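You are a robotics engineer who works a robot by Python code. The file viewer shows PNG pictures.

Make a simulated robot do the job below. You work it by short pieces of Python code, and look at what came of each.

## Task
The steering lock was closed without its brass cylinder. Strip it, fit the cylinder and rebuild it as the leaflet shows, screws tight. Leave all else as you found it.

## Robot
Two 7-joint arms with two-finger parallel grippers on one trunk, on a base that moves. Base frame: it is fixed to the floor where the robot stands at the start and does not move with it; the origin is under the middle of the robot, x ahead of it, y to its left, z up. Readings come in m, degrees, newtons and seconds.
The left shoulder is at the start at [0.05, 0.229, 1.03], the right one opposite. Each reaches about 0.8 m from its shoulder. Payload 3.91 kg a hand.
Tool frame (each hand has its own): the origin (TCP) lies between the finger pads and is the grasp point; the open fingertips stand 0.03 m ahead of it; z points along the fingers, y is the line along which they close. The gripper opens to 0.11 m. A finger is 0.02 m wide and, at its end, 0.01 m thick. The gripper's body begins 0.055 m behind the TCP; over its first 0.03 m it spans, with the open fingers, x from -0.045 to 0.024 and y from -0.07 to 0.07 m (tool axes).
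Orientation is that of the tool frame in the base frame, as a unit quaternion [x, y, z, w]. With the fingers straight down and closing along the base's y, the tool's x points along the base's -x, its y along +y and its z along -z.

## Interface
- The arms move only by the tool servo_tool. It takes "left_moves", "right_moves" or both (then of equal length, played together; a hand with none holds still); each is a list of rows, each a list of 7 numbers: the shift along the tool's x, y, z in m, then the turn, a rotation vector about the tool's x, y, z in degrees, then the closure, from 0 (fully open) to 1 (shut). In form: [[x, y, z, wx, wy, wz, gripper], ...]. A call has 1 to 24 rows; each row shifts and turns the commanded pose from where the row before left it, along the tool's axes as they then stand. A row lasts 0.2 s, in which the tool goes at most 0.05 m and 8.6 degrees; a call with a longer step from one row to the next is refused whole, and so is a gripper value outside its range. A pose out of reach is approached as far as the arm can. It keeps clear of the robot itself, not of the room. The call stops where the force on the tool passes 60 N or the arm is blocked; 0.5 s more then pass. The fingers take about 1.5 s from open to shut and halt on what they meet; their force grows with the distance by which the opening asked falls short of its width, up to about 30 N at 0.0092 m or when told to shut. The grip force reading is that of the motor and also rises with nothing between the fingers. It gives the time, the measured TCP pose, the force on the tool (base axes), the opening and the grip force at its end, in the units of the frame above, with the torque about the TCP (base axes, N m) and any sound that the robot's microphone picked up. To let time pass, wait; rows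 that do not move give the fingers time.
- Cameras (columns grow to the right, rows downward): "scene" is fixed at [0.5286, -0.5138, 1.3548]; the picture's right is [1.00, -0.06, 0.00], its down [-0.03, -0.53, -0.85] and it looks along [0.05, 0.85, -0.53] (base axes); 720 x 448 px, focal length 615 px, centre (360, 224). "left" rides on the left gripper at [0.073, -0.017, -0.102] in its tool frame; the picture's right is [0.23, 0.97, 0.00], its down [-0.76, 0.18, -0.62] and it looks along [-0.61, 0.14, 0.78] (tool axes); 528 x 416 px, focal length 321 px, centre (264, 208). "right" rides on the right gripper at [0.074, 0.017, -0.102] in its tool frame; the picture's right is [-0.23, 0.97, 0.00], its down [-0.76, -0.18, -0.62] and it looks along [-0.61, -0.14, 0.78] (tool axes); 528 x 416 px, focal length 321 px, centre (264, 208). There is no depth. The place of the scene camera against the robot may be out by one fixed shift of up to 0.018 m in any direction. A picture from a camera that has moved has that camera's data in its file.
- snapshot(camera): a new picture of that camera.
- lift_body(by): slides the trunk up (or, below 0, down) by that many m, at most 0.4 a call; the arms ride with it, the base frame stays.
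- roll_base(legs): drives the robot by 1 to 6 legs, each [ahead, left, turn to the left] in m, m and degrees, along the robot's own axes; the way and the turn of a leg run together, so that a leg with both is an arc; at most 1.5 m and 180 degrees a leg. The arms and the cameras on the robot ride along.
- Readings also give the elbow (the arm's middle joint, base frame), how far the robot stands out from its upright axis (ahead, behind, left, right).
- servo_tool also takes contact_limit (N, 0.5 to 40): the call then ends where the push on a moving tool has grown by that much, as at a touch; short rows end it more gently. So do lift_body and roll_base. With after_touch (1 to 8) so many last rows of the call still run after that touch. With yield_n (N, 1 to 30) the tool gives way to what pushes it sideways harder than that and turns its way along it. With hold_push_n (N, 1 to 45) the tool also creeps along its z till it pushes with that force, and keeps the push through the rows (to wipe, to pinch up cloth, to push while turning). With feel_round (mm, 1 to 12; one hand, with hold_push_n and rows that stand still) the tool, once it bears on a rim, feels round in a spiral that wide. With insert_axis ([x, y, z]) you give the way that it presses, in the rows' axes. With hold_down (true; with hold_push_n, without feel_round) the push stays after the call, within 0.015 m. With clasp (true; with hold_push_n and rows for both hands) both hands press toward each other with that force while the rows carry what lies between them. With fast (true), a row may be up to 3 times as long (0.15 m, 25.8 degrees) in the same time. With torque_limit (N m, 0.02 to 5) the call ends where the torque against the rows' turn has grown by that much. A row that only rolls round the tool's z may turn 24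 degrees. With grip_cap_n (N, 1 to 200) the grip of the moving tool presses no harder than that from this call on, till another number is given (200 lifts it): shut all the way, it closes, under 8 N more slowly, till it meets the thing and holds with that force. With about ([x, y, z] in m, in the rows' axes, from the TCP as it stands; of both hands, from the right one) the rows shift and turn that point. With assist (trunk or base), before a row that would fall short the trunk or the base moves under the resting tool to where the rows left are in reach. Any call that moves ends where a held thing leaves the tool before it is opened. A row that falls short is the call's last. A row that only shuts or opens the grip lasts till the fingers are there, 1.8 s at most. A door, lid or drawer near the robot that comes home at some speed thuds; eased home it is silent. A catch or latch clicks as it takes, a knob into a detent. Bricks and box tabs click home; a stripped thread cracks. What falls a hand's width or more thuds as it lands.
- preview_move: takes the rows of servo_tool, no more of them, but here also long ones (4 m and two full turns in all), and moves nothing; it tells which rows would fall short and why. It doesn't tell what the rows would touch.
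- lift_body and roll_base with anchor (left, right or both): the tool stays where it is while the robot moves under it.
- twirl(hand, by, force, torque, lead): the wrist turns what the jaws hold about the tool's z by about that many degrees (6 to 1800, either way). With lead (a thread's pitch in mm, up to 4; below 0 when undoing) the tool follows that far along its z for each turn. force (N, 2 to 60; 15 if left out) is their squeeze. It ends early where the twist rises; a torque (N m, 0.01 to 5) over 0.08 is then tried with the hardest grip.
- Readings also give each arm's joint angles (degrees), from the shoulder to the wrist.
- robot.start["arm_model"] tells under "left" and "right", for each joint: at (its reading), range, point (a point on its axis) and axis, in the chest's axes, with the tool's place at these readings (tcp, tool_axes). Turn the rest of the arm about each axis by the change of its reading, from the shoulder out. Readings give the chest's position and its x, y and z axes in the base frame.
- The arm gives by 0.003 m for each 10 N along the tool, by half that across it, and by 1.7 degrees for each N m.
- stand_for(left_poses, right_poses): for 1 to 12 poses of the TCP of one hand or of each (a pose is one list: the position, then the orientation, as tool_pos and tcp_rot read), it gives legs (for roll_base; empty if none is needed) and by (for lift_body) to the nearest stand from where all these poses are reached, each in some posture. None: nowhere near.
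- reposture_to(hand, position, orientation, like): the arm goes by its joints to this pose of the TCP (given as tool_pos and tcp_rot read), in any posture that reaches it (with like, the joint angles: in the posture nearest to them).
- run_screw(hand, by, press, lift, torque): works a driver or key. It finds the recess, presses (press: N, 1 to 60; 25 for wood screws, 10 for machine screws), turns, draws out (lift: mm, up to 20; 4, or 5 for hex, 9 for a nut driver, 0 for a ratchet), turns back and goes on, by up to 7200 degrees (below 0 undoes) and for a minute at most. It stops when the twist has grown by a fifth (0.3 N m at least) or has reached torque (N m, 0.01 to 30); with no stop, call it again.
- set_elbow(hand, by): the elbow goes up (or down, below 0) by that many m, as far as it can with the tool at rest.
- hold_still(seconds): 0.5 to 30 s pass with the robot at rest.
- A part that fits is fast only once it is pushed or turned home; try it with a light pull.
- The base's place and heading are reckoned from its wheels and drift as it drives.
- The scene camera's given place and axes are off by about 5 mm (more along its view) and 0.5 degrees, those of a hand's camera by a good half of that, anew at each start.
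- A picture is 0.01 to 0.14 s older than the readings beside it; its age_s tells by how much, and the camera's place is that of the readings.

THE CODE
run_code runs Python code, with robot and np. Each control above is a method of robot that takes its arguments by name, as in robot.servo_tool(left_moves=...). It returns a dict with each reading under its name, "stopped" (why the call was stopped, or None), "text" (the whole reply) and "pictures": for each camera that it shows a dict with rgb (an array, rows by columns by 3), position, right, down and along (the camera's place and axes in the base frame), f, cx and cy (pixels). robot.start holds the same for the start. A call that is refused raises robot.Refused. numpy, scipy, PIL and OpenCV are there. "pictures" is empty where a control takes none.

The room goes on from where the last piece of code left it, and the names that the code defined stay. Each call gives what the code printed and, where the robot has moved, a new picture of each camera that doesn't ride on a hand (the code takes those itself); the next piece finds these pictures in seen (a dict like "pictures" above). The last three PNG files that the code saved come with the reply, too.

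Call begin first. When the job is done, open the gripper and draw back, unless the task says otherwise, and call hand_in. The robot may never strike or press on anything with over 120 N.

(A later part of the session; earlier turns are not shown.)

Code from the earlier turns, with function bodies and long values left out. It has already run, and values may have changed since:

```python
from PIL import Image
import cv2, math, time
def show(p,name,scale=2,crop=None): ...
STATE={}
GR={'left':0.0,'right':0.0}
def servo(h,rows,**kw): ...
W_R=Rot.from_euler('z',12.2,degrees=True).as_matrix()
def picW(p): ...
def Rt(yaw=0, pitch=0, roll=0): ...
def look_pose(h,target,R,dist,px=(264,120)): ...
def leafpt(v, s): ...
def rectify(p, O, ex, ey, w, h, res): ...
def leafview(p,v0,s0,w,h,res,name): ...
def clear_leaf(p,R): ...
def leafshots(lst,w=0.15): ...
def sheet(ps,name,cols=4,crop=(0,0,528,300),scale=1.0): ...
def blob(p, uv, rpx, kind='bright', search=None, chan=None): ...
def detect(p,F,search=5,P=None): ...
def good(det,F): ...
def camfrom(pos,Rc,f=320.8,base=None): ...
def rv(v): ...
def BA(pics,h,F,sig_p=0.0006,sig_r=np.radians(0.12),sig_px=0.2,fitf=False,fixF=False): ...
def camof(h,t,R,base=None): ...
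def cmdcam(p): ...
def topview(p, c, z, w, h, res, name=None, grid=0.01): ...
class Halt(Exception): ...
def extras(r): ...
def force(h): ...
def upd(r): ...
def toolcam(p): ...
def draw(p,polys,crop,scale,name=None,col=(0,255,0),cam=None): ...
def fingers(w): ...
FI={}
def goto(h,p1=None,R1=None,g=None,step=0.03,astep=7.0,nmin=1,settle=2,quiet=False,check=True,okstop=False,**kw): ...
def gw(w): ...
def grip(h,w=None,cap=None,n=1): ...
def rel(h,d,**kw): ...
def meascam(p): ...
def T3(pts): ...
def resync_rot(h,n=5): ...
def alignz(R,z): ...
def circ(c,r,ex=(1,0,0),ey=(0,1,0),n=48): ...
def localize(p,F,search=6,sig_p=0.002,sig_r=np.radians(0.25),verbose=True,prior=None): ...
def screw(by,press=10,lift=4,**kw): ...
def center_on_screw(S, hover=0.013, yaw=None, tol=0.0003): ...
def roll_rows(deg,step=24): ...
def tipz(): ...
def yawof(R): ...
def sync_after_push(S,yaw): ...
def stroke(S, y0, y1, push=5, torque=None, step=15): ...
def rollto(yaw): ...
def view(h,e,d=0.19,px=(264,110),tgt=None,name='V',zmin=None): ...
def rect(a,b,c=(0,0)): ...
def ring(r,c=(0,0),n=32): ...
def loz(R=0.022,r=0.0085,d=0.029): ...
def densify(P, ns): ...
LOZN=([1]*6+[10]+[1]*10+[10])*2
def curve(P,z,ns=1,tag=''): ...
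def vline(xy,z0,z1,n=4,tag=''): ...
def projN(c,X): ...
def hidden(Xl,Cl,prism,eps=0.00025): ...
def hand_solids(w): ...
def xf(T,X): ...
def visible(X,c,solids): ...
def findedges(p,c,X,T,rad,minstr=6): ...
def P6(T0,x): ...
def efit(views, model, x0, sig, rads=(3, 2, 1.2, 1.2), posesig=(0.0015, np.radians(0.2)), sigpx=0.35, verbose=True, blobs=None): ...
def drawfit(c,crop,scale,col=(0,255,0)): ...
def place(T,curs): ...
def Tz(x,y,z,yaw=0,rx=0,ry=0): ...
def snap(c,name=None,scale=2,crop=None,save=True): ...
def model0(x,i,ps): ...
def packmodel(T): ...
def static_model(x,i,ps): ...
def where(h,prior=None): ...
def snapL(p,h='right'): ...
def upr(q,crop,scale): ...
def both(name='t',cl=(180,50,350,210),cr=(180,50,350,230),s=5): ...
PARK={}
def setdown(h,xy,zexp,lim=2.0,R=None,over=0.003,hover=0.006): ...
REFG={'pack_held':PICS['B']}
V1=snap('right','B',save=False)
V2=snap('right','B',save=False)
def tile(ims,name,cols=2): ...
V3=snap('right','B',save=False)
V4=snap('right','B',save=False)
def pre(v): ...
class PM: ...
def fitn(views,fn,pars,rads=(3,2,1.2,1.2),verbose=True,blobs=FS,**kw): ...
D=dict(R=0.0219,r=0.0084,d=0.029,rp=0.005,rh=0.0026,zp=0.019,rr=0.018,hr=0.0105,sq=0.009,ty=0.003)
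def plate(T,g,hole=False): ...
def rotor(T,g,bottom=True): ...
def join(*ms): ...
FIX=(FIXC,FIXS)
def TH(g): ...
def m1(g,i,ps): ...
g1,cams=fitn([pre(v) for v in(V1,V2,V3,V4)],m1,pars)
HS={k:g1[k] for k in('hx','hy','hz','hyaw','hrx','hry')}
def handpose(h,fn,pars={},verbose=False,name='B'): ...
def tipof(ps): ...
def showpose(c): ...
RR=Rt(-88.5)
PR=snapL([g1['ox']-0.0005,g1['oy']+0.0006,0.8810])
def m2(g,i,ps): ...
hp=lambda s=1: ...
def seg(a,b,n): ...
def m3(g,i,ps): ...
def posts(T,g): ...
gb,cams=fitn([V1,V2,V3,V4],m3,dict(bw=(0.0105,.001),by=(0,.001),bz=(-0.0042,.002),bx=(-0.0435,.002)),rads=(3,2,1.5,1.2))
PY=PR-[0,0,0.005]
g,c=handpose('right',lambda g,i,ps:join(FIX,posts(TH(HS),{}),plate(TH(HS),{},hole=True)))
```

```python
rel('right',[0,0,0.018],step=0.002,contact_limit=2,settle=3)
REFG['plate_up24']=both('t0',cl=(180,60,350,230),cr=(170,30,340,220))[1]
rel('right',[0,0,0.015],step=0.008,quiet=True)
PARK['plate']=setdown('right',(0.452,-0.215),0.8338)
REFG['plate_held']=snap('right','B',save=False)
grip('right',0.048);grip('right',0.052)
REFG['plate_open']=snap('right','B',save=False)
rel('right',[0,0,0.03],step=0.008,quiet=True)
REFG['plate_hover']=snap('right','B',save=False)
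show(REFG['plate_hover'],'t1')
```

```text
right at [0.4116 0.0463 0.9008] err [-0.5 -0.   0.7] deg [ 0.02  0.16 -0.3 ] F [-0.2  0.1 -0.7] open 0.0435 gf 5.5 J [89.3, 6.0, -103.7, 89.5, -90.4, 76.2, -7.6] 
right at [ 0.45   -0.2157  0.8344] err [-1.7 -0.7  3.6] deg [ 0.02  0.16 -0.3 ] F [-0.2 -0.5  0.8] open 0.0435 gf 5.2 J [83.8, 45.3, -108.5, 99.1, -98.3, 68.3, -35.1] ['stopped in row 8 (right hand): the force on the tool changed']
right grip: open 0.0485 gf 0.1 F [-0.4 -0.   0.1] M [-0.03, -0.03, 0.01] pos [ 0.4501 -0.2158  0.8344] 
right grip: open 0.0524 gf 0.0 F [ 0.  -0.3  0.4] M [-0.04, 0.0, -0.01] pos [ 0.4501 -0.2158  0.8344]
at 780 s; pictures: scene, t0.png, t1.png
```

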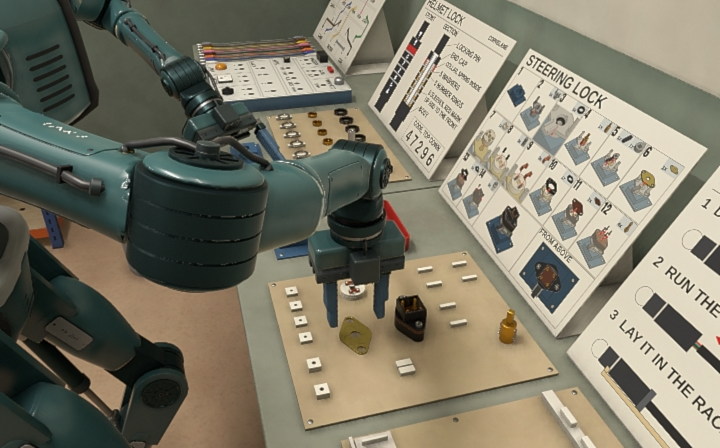

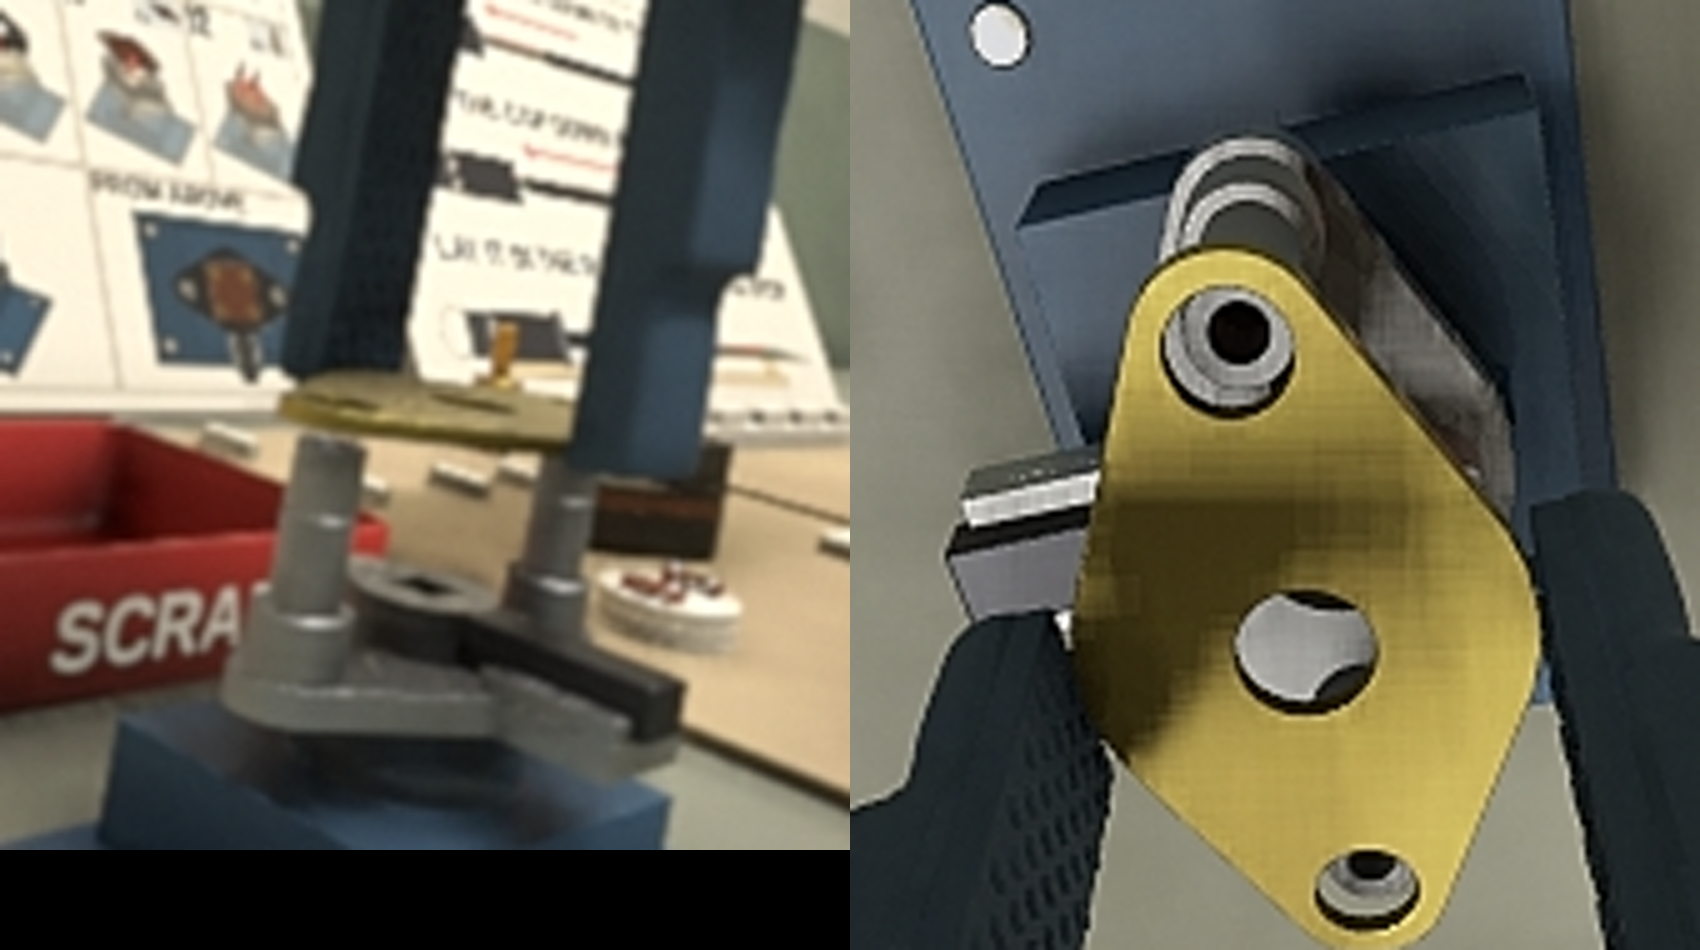

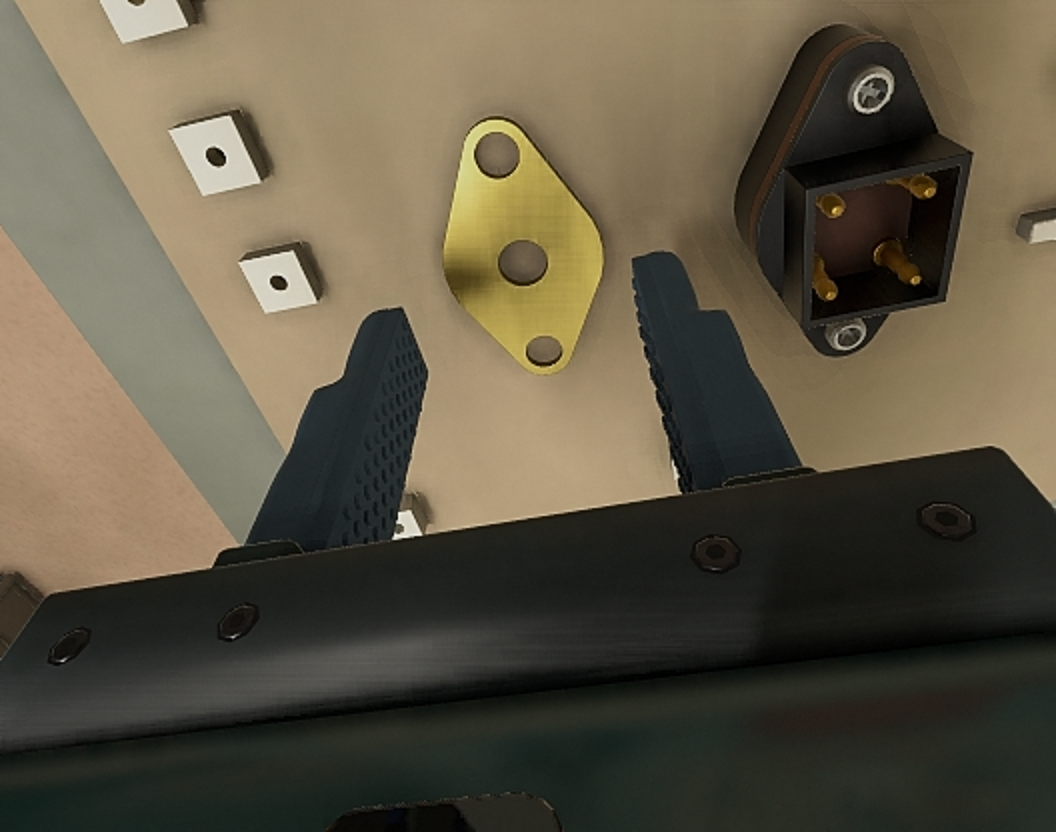

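```python
goto('right',[0.45,-0.20,0.92],quiet=True)
goto('right',snapL([0.4125,0.0456,0.905]),Rt(-90),g=gw(0.07),quiet=True,settle=4)
U1=pre(snap('right','B',save=False))
goto('right',snapL([0.4125,0.0,0.905]),Rt(-90),quiet=True,settle=4)
U2=pre(snap('right','B',save=False))
goto('right',snapL([0.4125,0.0456,0.905]),Rt(0),quiet=True,settle=4)
U3=pre(snap('right','B',save=False))
tile([draw(U1,[],(170,30,350,200),5),draw(U3,[],(170,30,350,200),5),draw(U2,[],(140,0,320,130),5)],'t',2)
```

```text
at 788 s; pictures: scene, t.png
```

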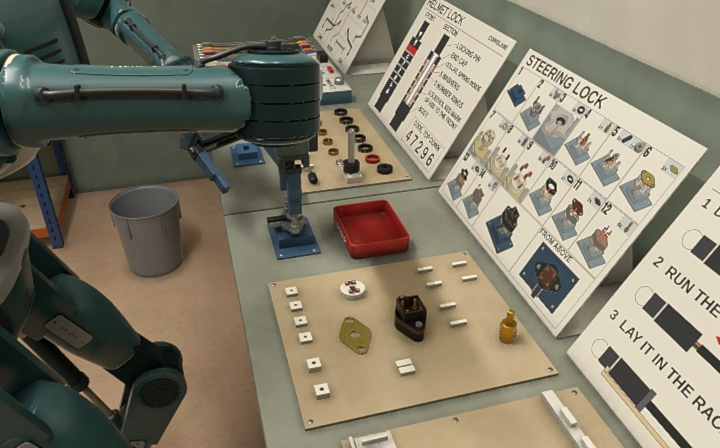

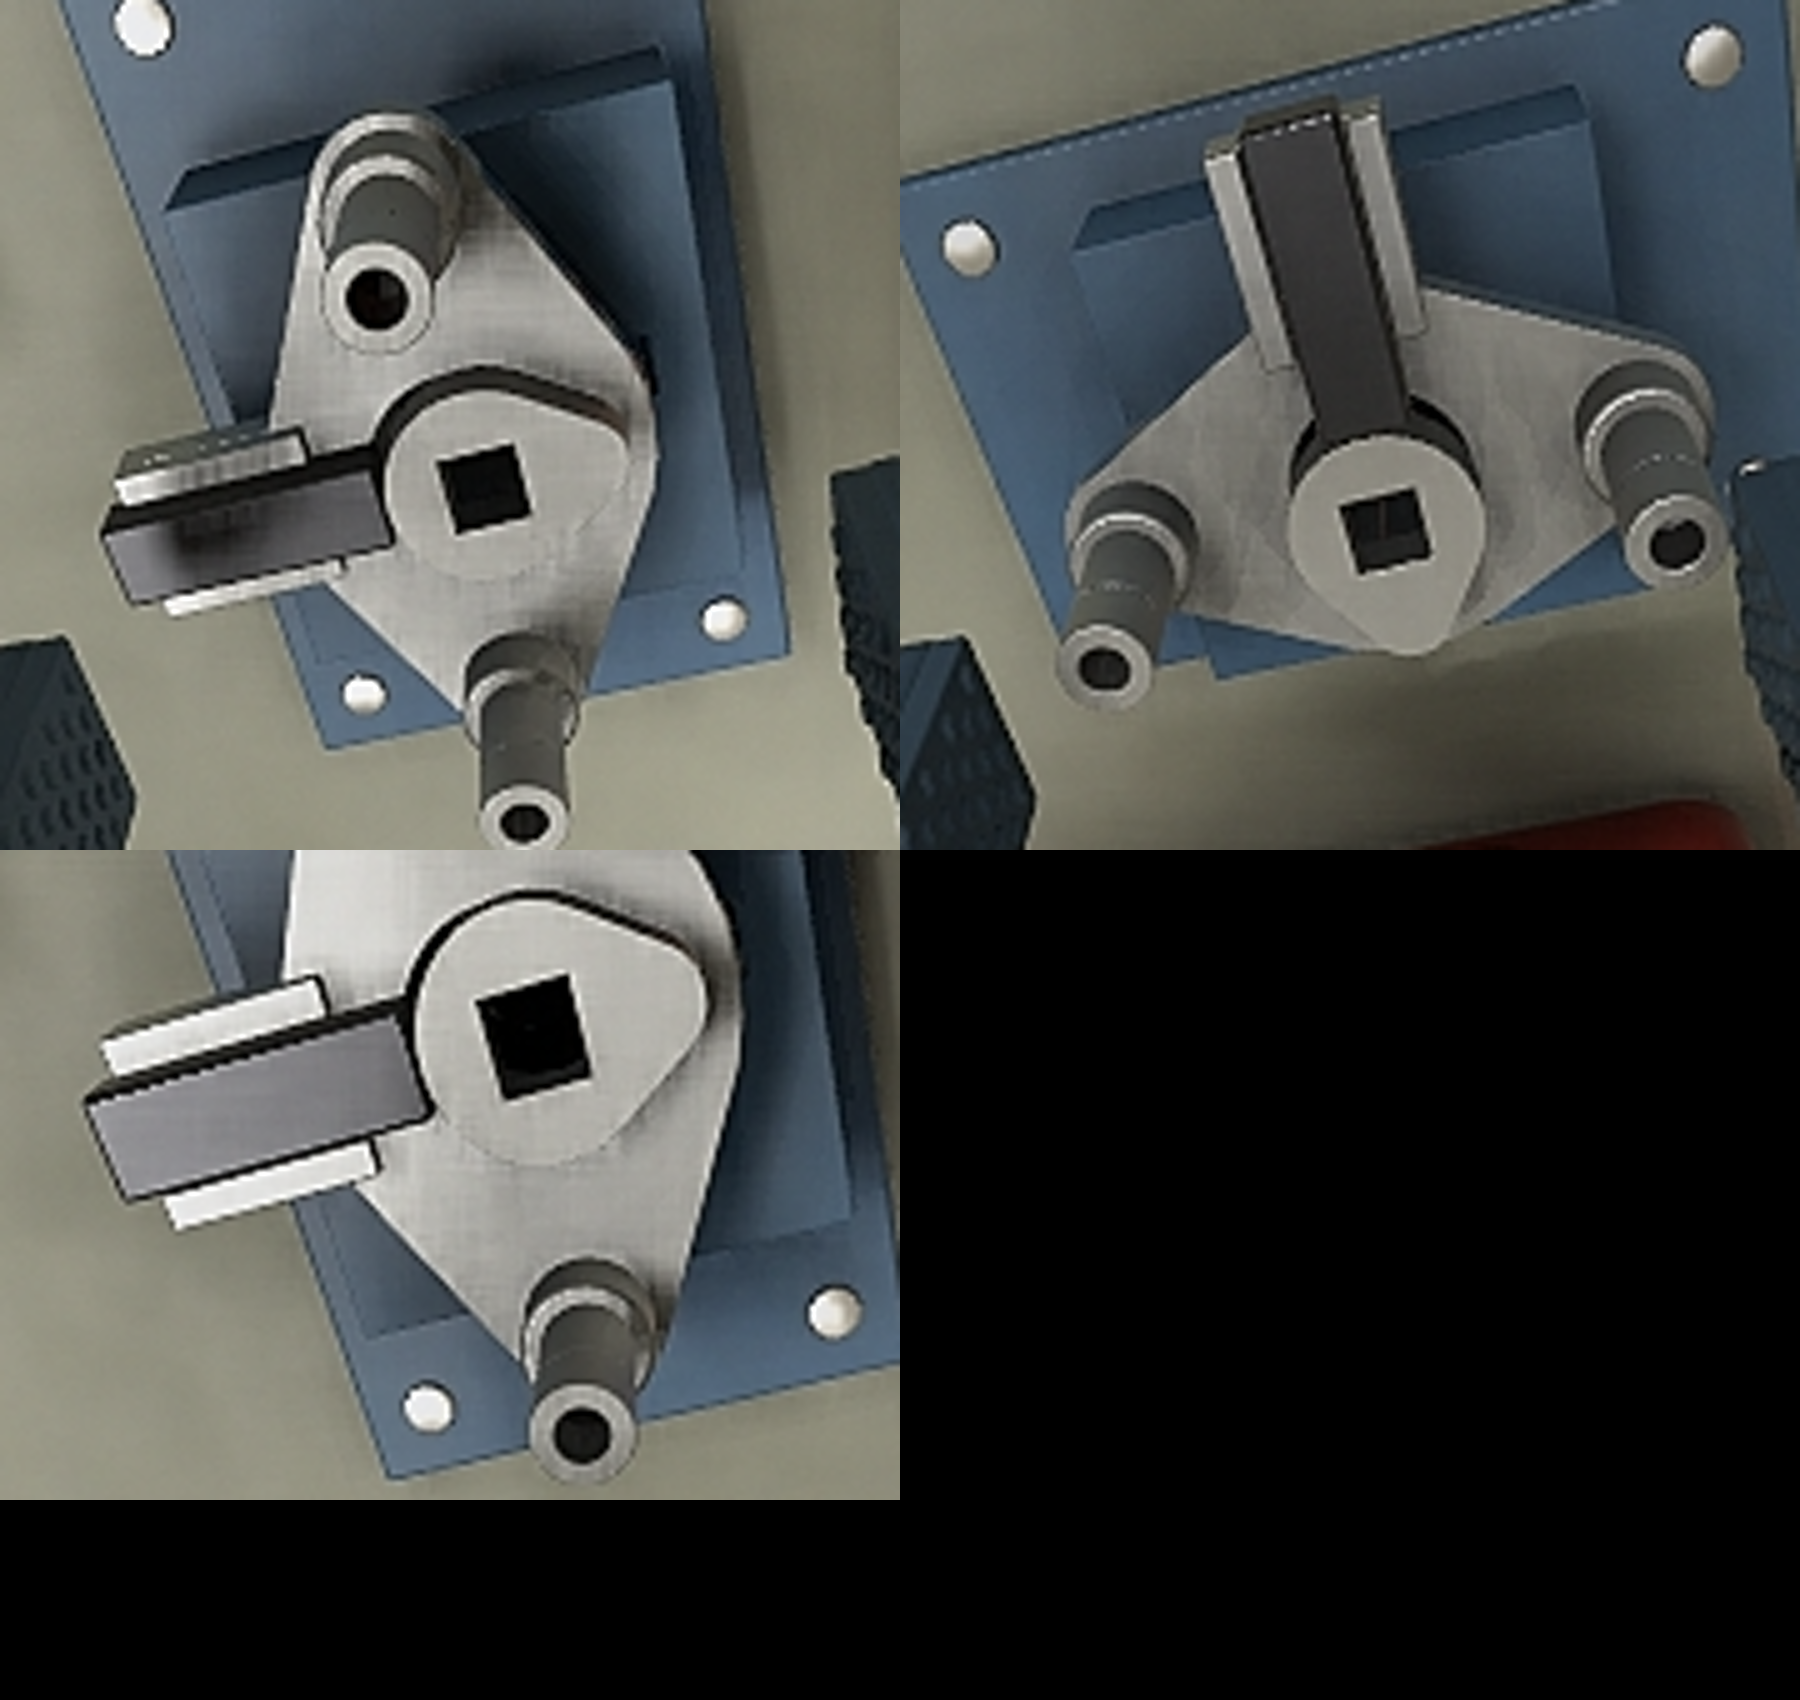

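```python
def egg(R,r,e):
    a=np.arccos((R-r)/e);P=[]
    for t in np.linspace(-a,a,7): P.append([e+r*np.cos(t),r*np.sin(t)])
    for t in np.linspace(a,2*np.pi-a,25): P.append([R*np.cos(t),R*np.sin(t)])
    return np.array(P)
EGGN=[1]*6+[6]+[1]*24+[6]
D.update(cR=0.0108,cr=0.004,ce=0.0115,csq=0.0087,ch=0.007,zf=-0.011,rs=0.0068,zs=-0.003,bw=0.0094,bl=0.0315,bz=-0.0035)
def camm(T,g,bottom=True):
    g={**D,**g};E=egg(g['cR'],g['cr'],g['ce'])
    return place(T,[curve(E,0,EGGN),curve(rect(g['csq'],g['csq']),0,6)]+([curve(E,-g['ch'],EGGN)] if bottom else [])),[(T,[(E,-g['ch'],0)])]
def housing(T,g):
    g={**D,**g};c=[];s=[]
    for sg_ in(-1,1):
        cc=(0,sg_*g['d'])
        c+=[curve(ring(g['rp'],cc,20),g['zp']),curve(ring(g['rh'],cc,14),g['zp']),curve(ring(g['rs'],cc,20),g['zs'])]
        s+=[(ring(g['rp'],cc,12),g['zs'],g['zp']),(ring(g['rs'],cc,12),g['zf'],g['zs'])]
    L=loz(g['R'],g['r'],g['d']);c+=[curve(L,g['zf'],LOZN)]
    s+=[(L,g['zf']-0.005,g['zf']),(rect(0.020,0.018,(-0.028,0)),-0.016,-0.0072)]
    return place(T,c),[(T,s)]
def bolt(T,g):
    g={**D,**g};B=rect(g['bl'],g['bw'],(g['bx']+g['bl']/2,g['by']))
    return place(T,[curve(B,g['bz'],[6,14,6,14])]),[(T,[(rect(g['bl']+.0006,0.0102,(g['bx']+g['bl']/2,g['by'])),g['zf'],g['bz'])])]
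def sub(T,x,y,z,yaw): return (T[0]+T[1]@np.array([x,y,z]),T[1]@rv([0,0,yaw]))
def m4(g,i,ps):
    T=TH(g);gg={**D,**g}
    return join(FIX,housing(T,g),bolt(T,g),camm(sub(T,g['cx'],g['cy'],gg['zf']+gg['ch'],g['cyaw']),g))
pars=dict(**hp(),cx=(0.003,.002),cy=(0,.001),cyaw=(0,.1),cR=(.0108,.001),cr=(.004,.001),ce=(.0115,.001),csq=(.0087,.0005),ch=(.007,.001),zf=(-.011,.001),rs=(.0068,.0005),zs=(-.003,.0005),bx=(-.0402,.002),by=(0,.0005),bl=(.0315,.002),bz=(-.0035,.0005))
g4,cams=fitn([U1,U2,U3],m4,pars,rads=(3,2,1.5,1.2))
tile([drawfit(c,cr_,5) for c,cr_ in zip(cams,[(170,30,350,200),(140,0,320,130),(170,30,350,200)])],'t',2)
```

```text
view 0 right n 336 dpose [-0.02 -0.12 -0.06] [ 0.05 -0.05 -0.03]
 view 1 right n 237 dpose [ 0.12 -0.01 -0.09] [ 0.01  0.06 -0.04]
 view 2 right n 313 dpose [ 0.11  0.22 -0.37] [-0.16 -0.03 -0.06]
 med |r| px 0.13
hx 412.22(0.07); hy 45.79(0.06); hz 848.83(0.10); hyaw 0.62(0.04)deg; hrx -0.12(0.07)deg; hry -0.11(0.09)deg; cx 2.57(0.03); cy -0.10(0.03); cyaw 0.54(0.25)deg; cR 10.90(0.02); cr 4.85(0.12); ce 11.11(0.16); csq 8.57(0.04); ch 7.48(0.09); zf -11.12(0.09); rs 6.58(0.03); zs -3.55(0.13); bx -39.61(0.05); by 0.01(0.04); bl 31.43(0.07); bz -4.05(0.12)
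at 788 s; pictures: t.png
```

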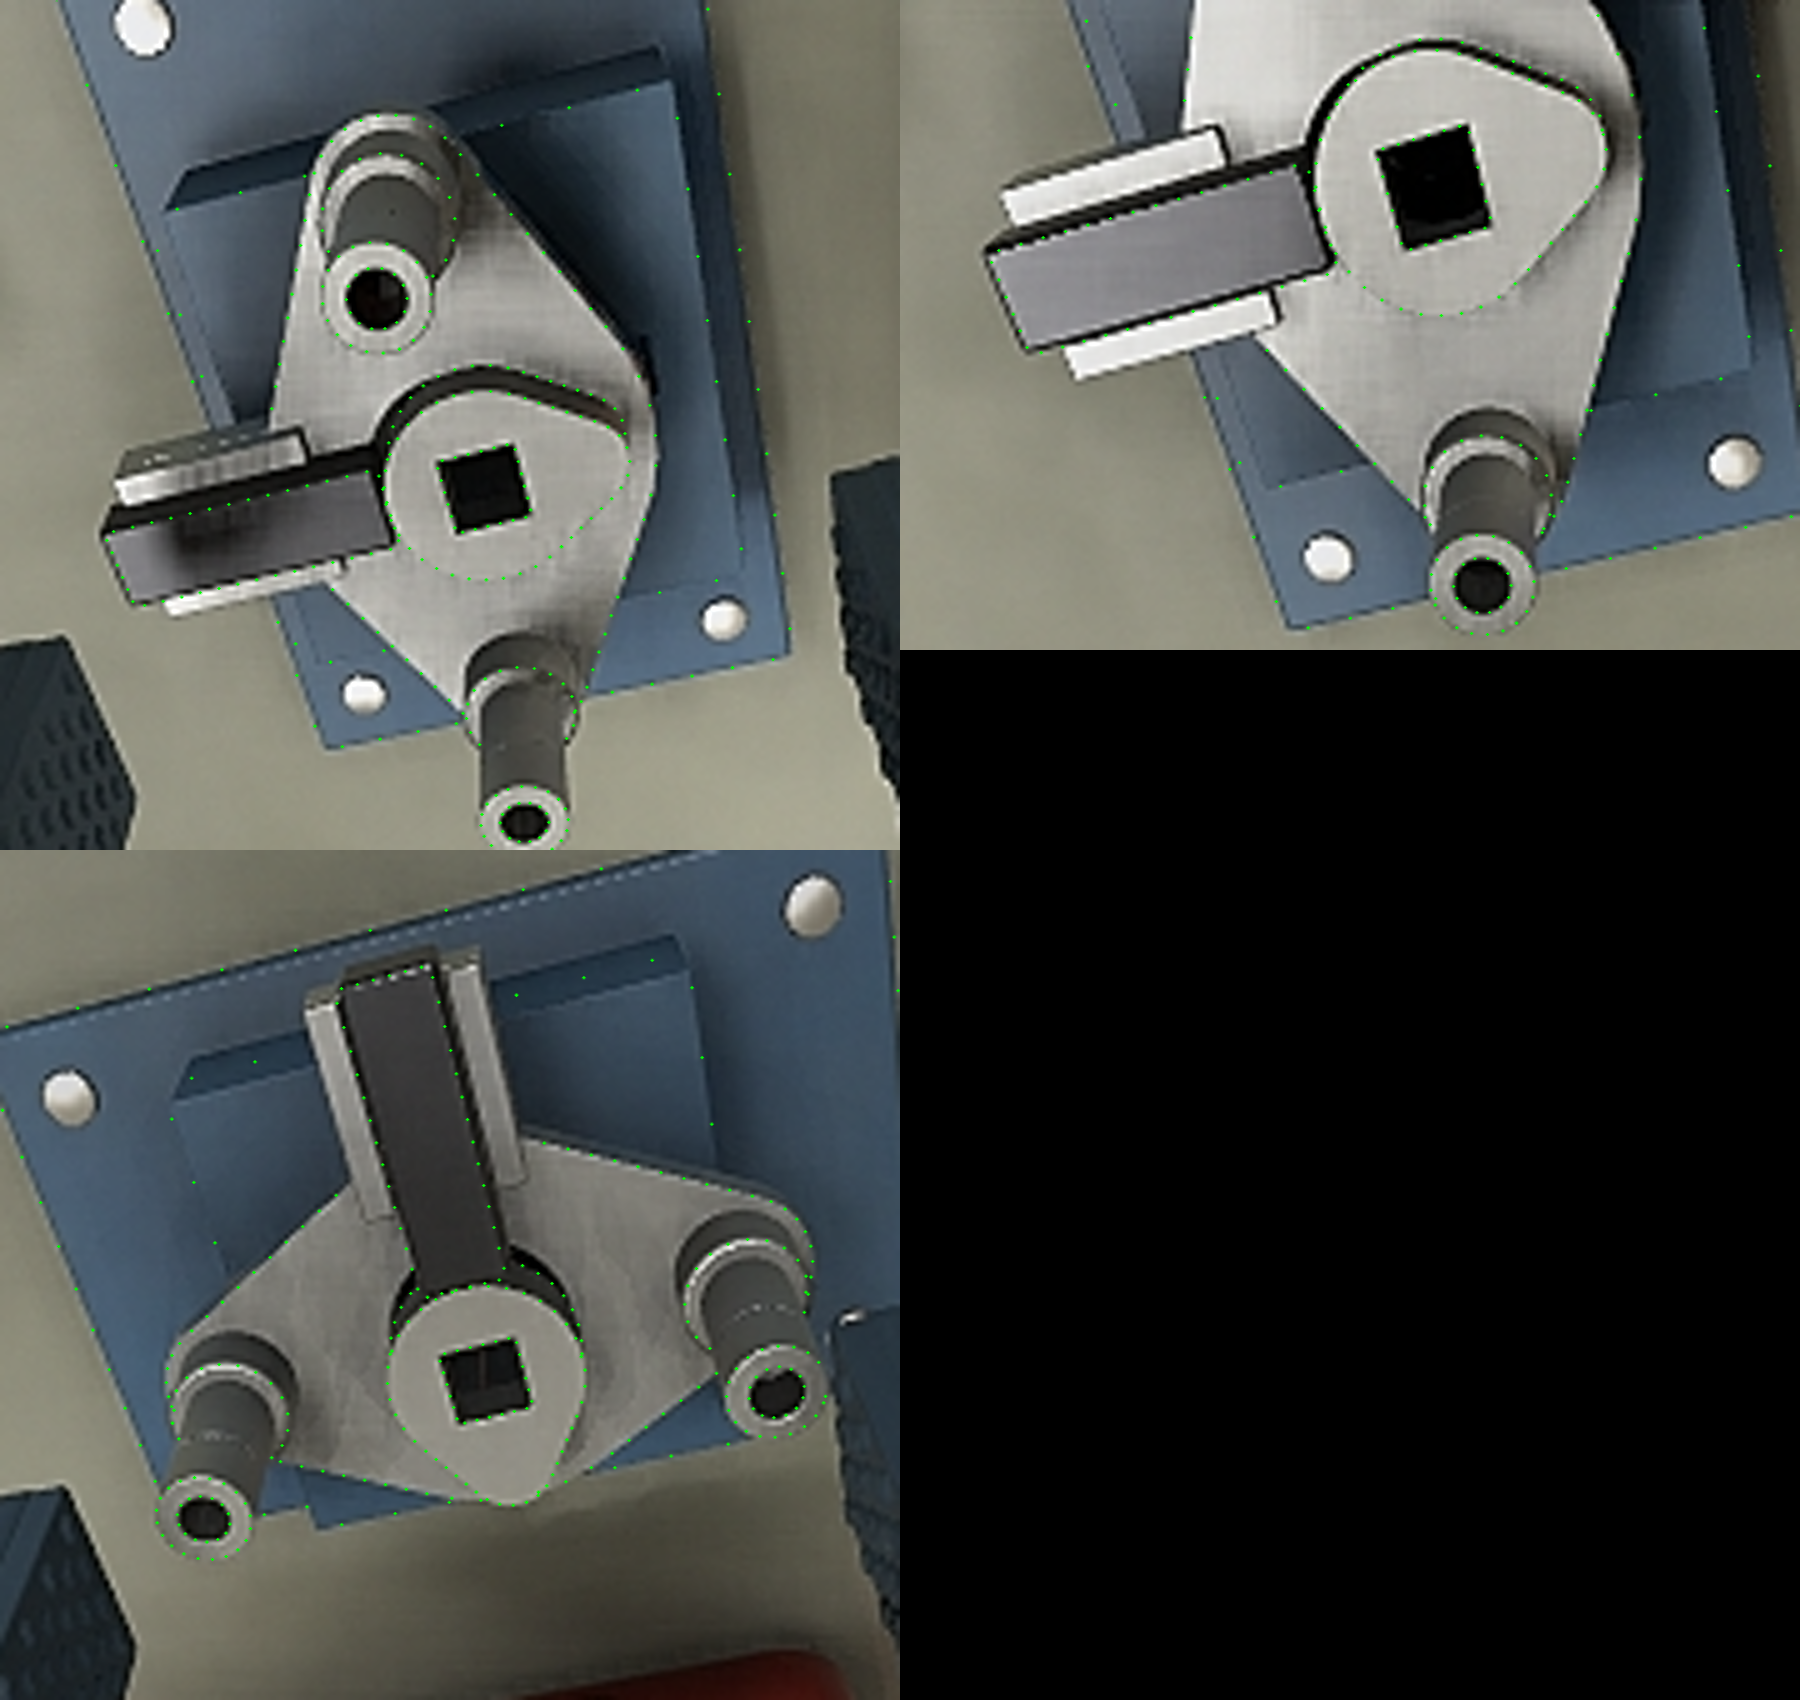

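```python
for k in('cR','cr','ce','csq','ch','zf','rs','zs','bl','bz'): D[k]=g4[k]
HS={k:g4[k] for k in HS}
FLIP=np.array([[0,1.,0],[1,0,0],[0,0,-1]])  # part axes in the tool frame for a grasp at yaw -90
def inhand(ps,g,base=FLIP):
    return (ps[0]+ps[1]@np.array([g['ix'],g['iy'],g['iz']]),ps[1]@base@rv([g['irx'],g['iry'],0])@rv([0,0,g['iyaw']]))
def ip(z,x=0,y=0,sz=.0015,sr=.01,syaw=.05,sx=.0015): return dict(ix=(x,sx),iy=(y,.001),iz=(z,sz),iyaw=(0,syaw),irx=(0,sr),iry=(0,sr))
print(Rt(-90).T)
for nm,fn,z in(('rotor_grip',lambda T:rotor(T,{}),0.0326),('rotor_up',lambda T:rotor(T,{}),0.0326),('rotor_held',lambda T:rotor(T,{}),0.0326),('plate_up24',lambda T:plate(T,{},True),0.028),('plate_held',lambda T:plate(T,{},True),0.028),('pack_held',packmodel,0.0322)):
    v=REFG[nm];print(nm,v['w'],end=' ')
    g,cs=fitn([v],lambda g,i,ps:fn(inhand(ps,g)),ip(z,sz=.0005),blobs=None,posesig=(1e-6,1e-6),verbose=False)
    print({k:round(float(a*1e3 if k in('ix','iy','iz') else np.degrees(a)),2) for k,a in g.items()})
```

```text
[[-0.  1.  0.]
 [ 1.  0.  0.]
 [ 0.  0. -1.]]
rotor_grip 0.0357 {'ix': 0.62, 'iy': 0.01, 'iz': 32.21, 'iyaw': -0.3, 'irx': -0.04, 'iry': -0.04}
rotor_up 0.0357 {'ix': 0.6, 'iy': -0.02, 'iz': 32.34, 'iyaw': -0.29, 'irx': 0.01, 'iry': -0.03}
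rotor_held 0.0357 {'ix': 0.63, 'iy': -0.04, 'iz': 32.24, 'iyaw': -0.03, 'irx': -0.02, 'iry': -0.01}
plate_up24 0.0435 {'ix': 1.23, 'iy': -0.03, 'iz': 28.43, 'iyaw': -0.69, 'irx': -0.09, 'iry': -0.45}
plate_held 0.0435 {'ix': 1.2, 'iy': -0.07, 'iz': 28.33, 'iyaw': -0.91, 'irx': -0.77, 'iry': 0.34}
pack_held 0.0437 {'ix': 0.24, 'iy': 0.06, 'iz': 32.13, 'iyaw': 0.13, 'irx': 0.45, 'iry': 0.03}
at 788 s; pictures: none, as the robot has not moved
```

```python
q=FI['right',1.0];c=toolcam(q)
a=rectify(c,np.array([0.01,-0.025,-0.03]),np.array([0,1.,0]),np.array([0,0,1.]),0.05,0.068,0.00007).copy()
for y in range(-25,26,5):
    x=int((y+25)/0.07);cv2.putText(a,str(y),(x-8,12),0,0.4,(0,255,255),1)
    for z in range(-30,38,5): cv2.circle(a,(x,int((z+30)/0.07)),1,(0,255,255),-1)
for z in range(-25,38,5): cv2.putText(a,str(z),(2,int((z+30)/0.07)+4),0,0.4,(0,255,255),1)
Image.fromarray(a).save('t.png')
```

```text
at 788 s; pictures: t.png
```

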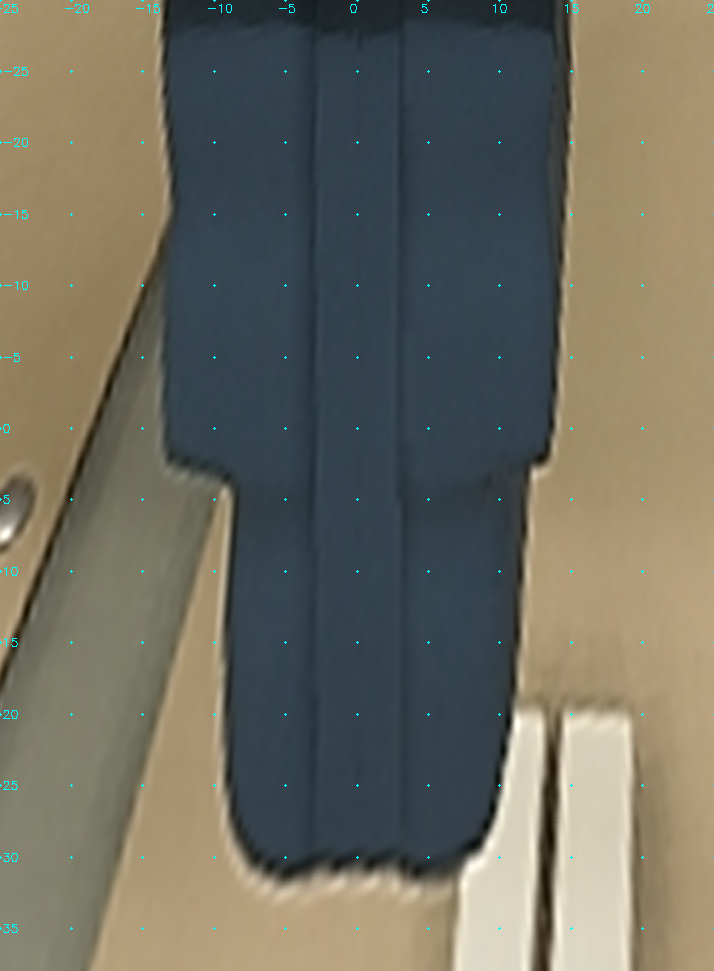

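```python
def best_step(need,wts=(1,1),rng=3):
    # lattice step (in W) that best gives the wanted shift
    best=None
    for i in range(-rng,rng+1):
        for j in range(-rng,rng+1):
            b=np.round(W_R@np.r_[need[:2],0]*1000)+[i,j,0];s=W_R.T@b*1e-3;e=(s-np.r_[need[:2],0])[:2]*wts
            if best is None or e@e<best[0]: best=(e@e,s)
    return best[1]
fixed4=lambda g,i,ps:m4(g4,i,ps)
RC=Rt(1.0)
goto('right',snapL([0.4148,0.0457,0.905]),RC,g=gw(0.023),quiet=True,settle=8)
for it in range(3):
    g,c=handpose('right',fixed4);showpose(c)
    need=np.array([0.4148,0.04573,0])-tipof(c['pose']);s=best_step(need,(0.1,1))
    print(need[:2]*1e3,s*1e3)
    if np.abs(s).max()<1e-6: break
    rel('right',s,quiet=True,settle=3)
print(STATE['right_opening'])
both(cr=(170,30,350,200))
```

```text
tip true [414.97  43.95 875.22] tcp true-cmd [ 0.06 -1.61  0.07] yaw 0.68 tilt rx -0.19 ry 0.11
[-0.172   1.7794] [1.4001 1.7435 0.    ]
tip true [416.4   45.65 875.25] tcp true-cmd [ 0.07 -1.66  0.1 ] yaw 0.70 tilt rx -0.18 ry 0.06
[-1.6041  0.0753] [-0.9774  0.2113  0.    ]
tip true [415.43  45.91 875.19] tcp true-cmd [ 0.06 -1.6   0.04] yaw 0.67 tilt rx -0.20 ry 0.04
[-0.6315 -0.1832] [ 0.9774 -0.2113  0.    ]
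0.0238
at 794 s; pictures: scene, t.png
```

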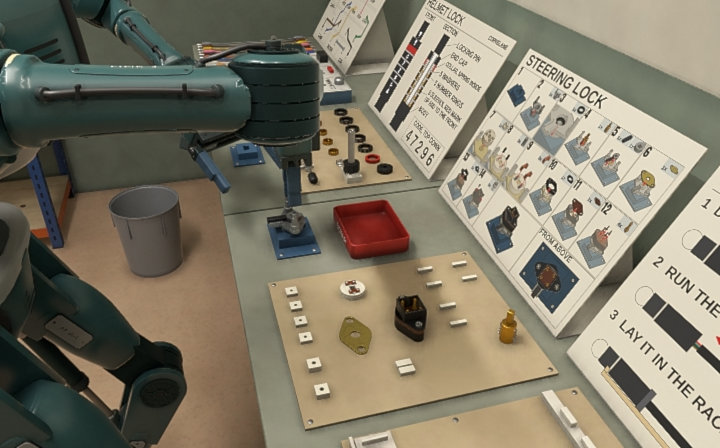

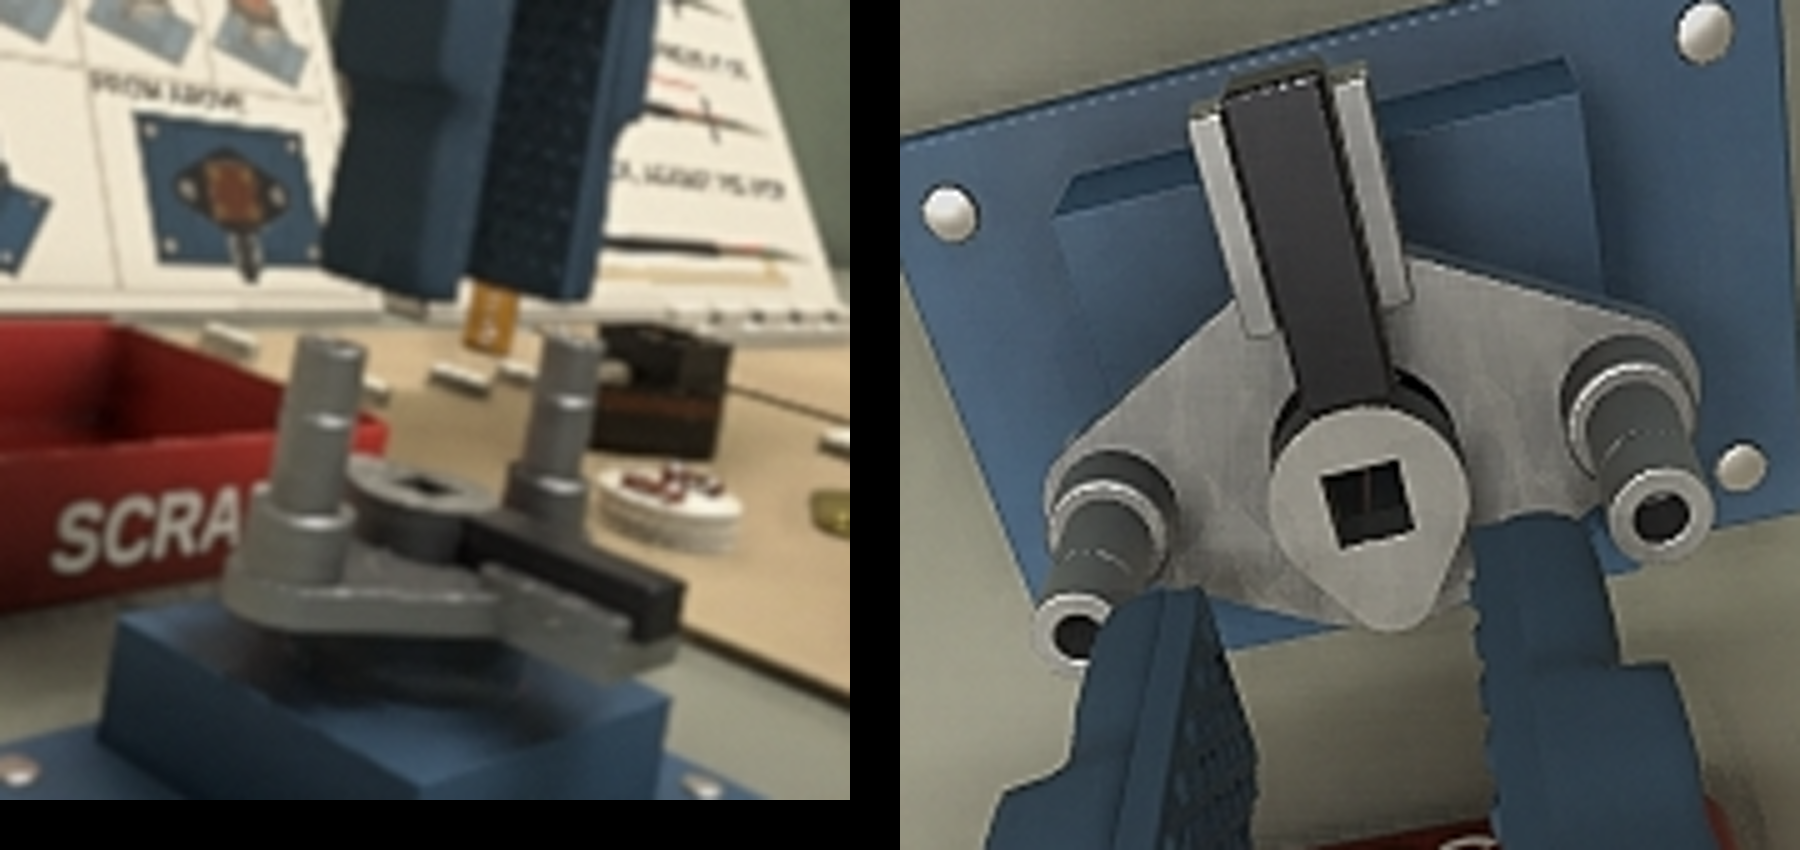

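```python
rel('right',[0,0,-0.026],step=0.002,contact_limit=1.5,settle=3)
g,c=handpose('right',fixed4);showpose(c)
tp=tipof(c['pose'])
if abs(tp[1]-0.04573)>0.00035: raise Halt('recentre')
r=rel('right',[0,0,-0.007],step=0.001,contact_limit=1.5,settle=3,okstop=True)
g,c=handpose('right',fixed4);showpose(c)
both(cr=(170,60,350,220));print(force('right'))
```

```text
right at [0.4145 0.0468 0.8791] err [-1.8 -0.7 -0. ] deg [ 0.11 -0.01 -0.23] F [-0.4 -0.3 -0.2] open 0.0238 gf 0.0 J [84.9, 5.5, -103.6, 87.0, -94.5, 75.6, -98.1] 
tip true [415.71  45.59 848.84] tcp true-cmd [-0.62 -1.71 -0.31] yaw 0.67 tilt rx -0.21 ry 0.07
right at [0.4142 0.0456 0.8774] err [-2.2 -1.8  5.2] deg [ 0.    0.   -0.23] F [ 0.1 -0.1 -0.4] open 0.0238 gf 0.2 J [84.7, 5.4, -103.7, 86.9, -94.6, 75.5, -98.1] ['stopped in row 4 (right hand): the force on the tool changed']
tip true [415.8   45.6  847.34] tcp true-cmd [-0.53 -1.71 -0.06] yaw 0.68 tilt rx -0.18 ry 0.09
[ 0.0766 -0.1189 -0.4   ]
at 799 s; pictures: scene, t.png
```

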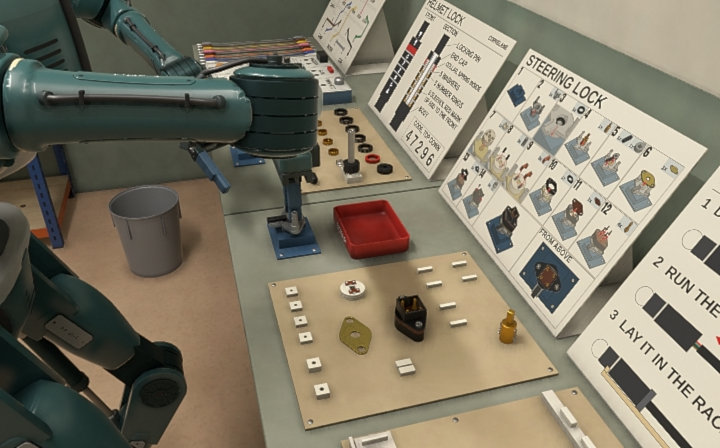

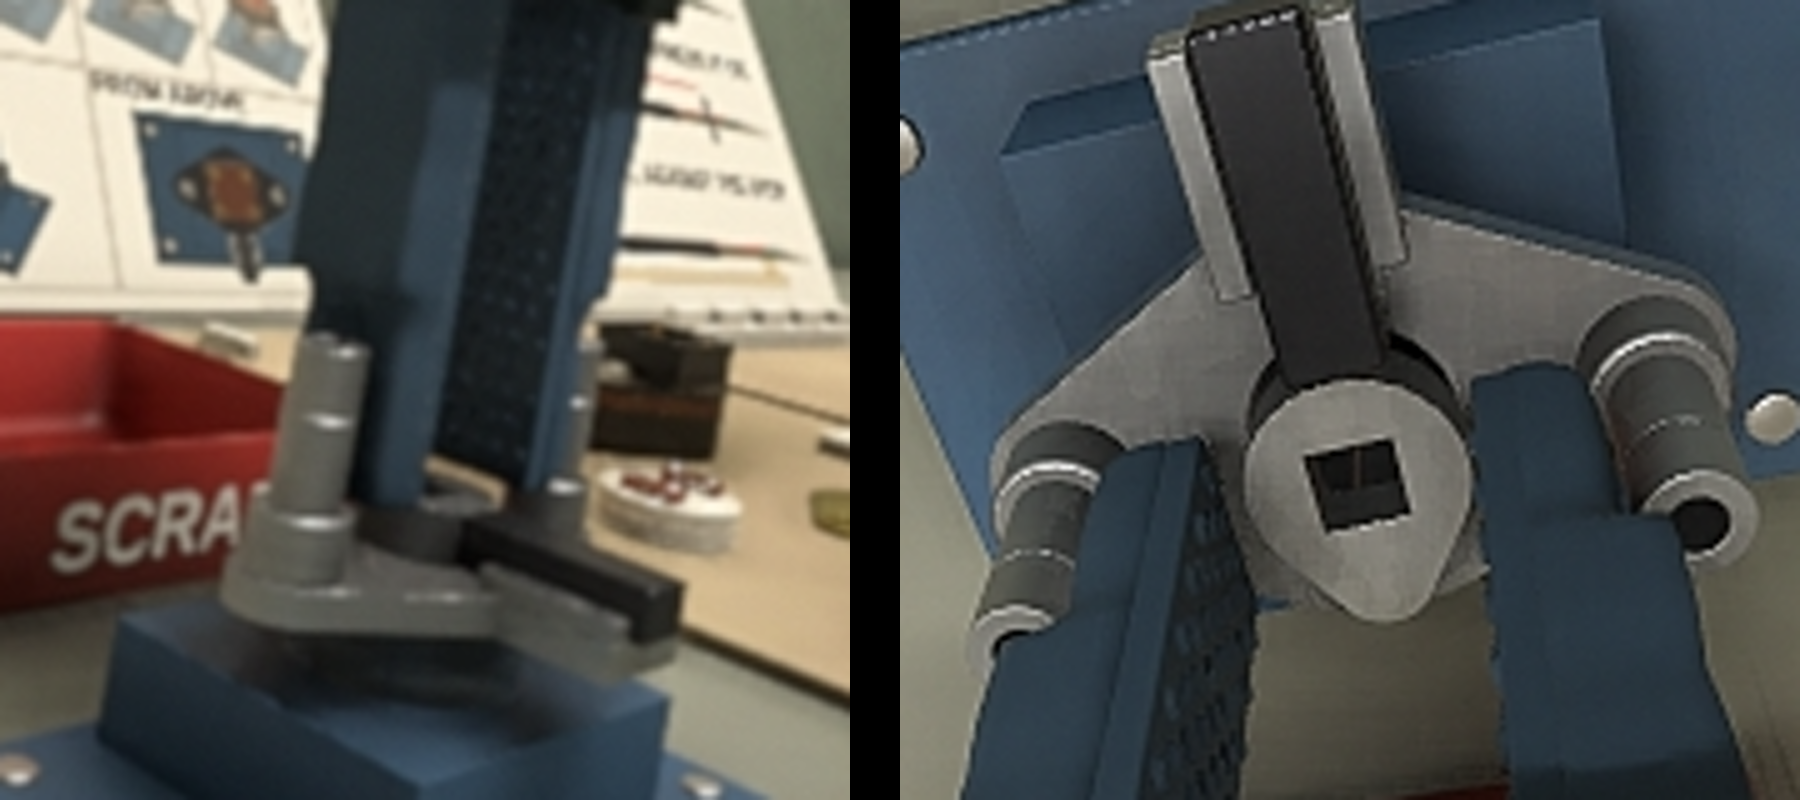

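```python
rel('right',[0,0,0.026],step=0.004,quiet=True)
def setopen(h,lo,hi,tries=8):
    w=(lo+hi)/2;ask=w
    for i in range(tries):
        GR[h]=gw(ask+0.005);servo(h,[[0,0,0,0,0,0,GR[h]]]*2)
        GR[h]=gw(ask);r=servo(h,[[0,0,0,0,0,0,GR[h]]]*4);o=r[h+'_opening'];print('ask %.4f got %.4f'%(ask,o),end='; ')
        if lo<=o<=hi: print();return o
        ask+=0.5*(w-o)
    print();return o
setopen('right',0.0222,0.0227)
rel('right',[0,0,-0.024],step=0.002,contact_limit=1.5,settle=3)
g,c=handpose('right',fixed4);showpose(c)
r=rel('right',[0,0,-0.0075],step=0.001,contact_limit=2,settle=3,okstop=True)
g,c=handpose('right',fixed4);showpose(c)
both(cr=(170,60,350,220));print(force('right'),STATE['right_moment'])
```

```text
ask 0.0225 got 0.0248; ask 0.0213 got 0.0234; ask 0.0208 got 0.0221; ask 0.0210 got 0.0223; 
right at [0.4149 0.047  0.8806] err [-1.5 -0.4  1.2] deg [ 0.01  0.11 -0.23] F [-0.2 -0.4 -0.2] open 0.0218 gf 0.0 J [84.9, 5.6, -103.5, 87.0, -94.4, 75.8, -98.2] 
tip true [416.39  45.07 850.04] tcp true-cmd [ 0.05 -2.22  0.64] yaw 0.68 tilt rx -0.22 ry 0.06
right at [0.4153 0.0464 0.8765] err [-1.1 -1.   4.6] deg [ 0.01  0.11 -0.1 ] F [ 0.3 -0.1 -0.8] open 0.0218 gf 0.0 J [84.6, 5.5, -103.6, 86.8, -94.6, 75.6, -98.3] ['stopped in row 6 (right hand): the force on the tool changed']
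tip true [416.37  45.09 847.34] tcp true-cmd [ 0.02 -2.2   0.84] yaw 0.70 tilt rx -0.22 ry 0.05
[ 0.2932 -0.0634 -0.8   ] [0.02, 0.01, 0.0]
at 815 s; pictures: scene, t.png
```

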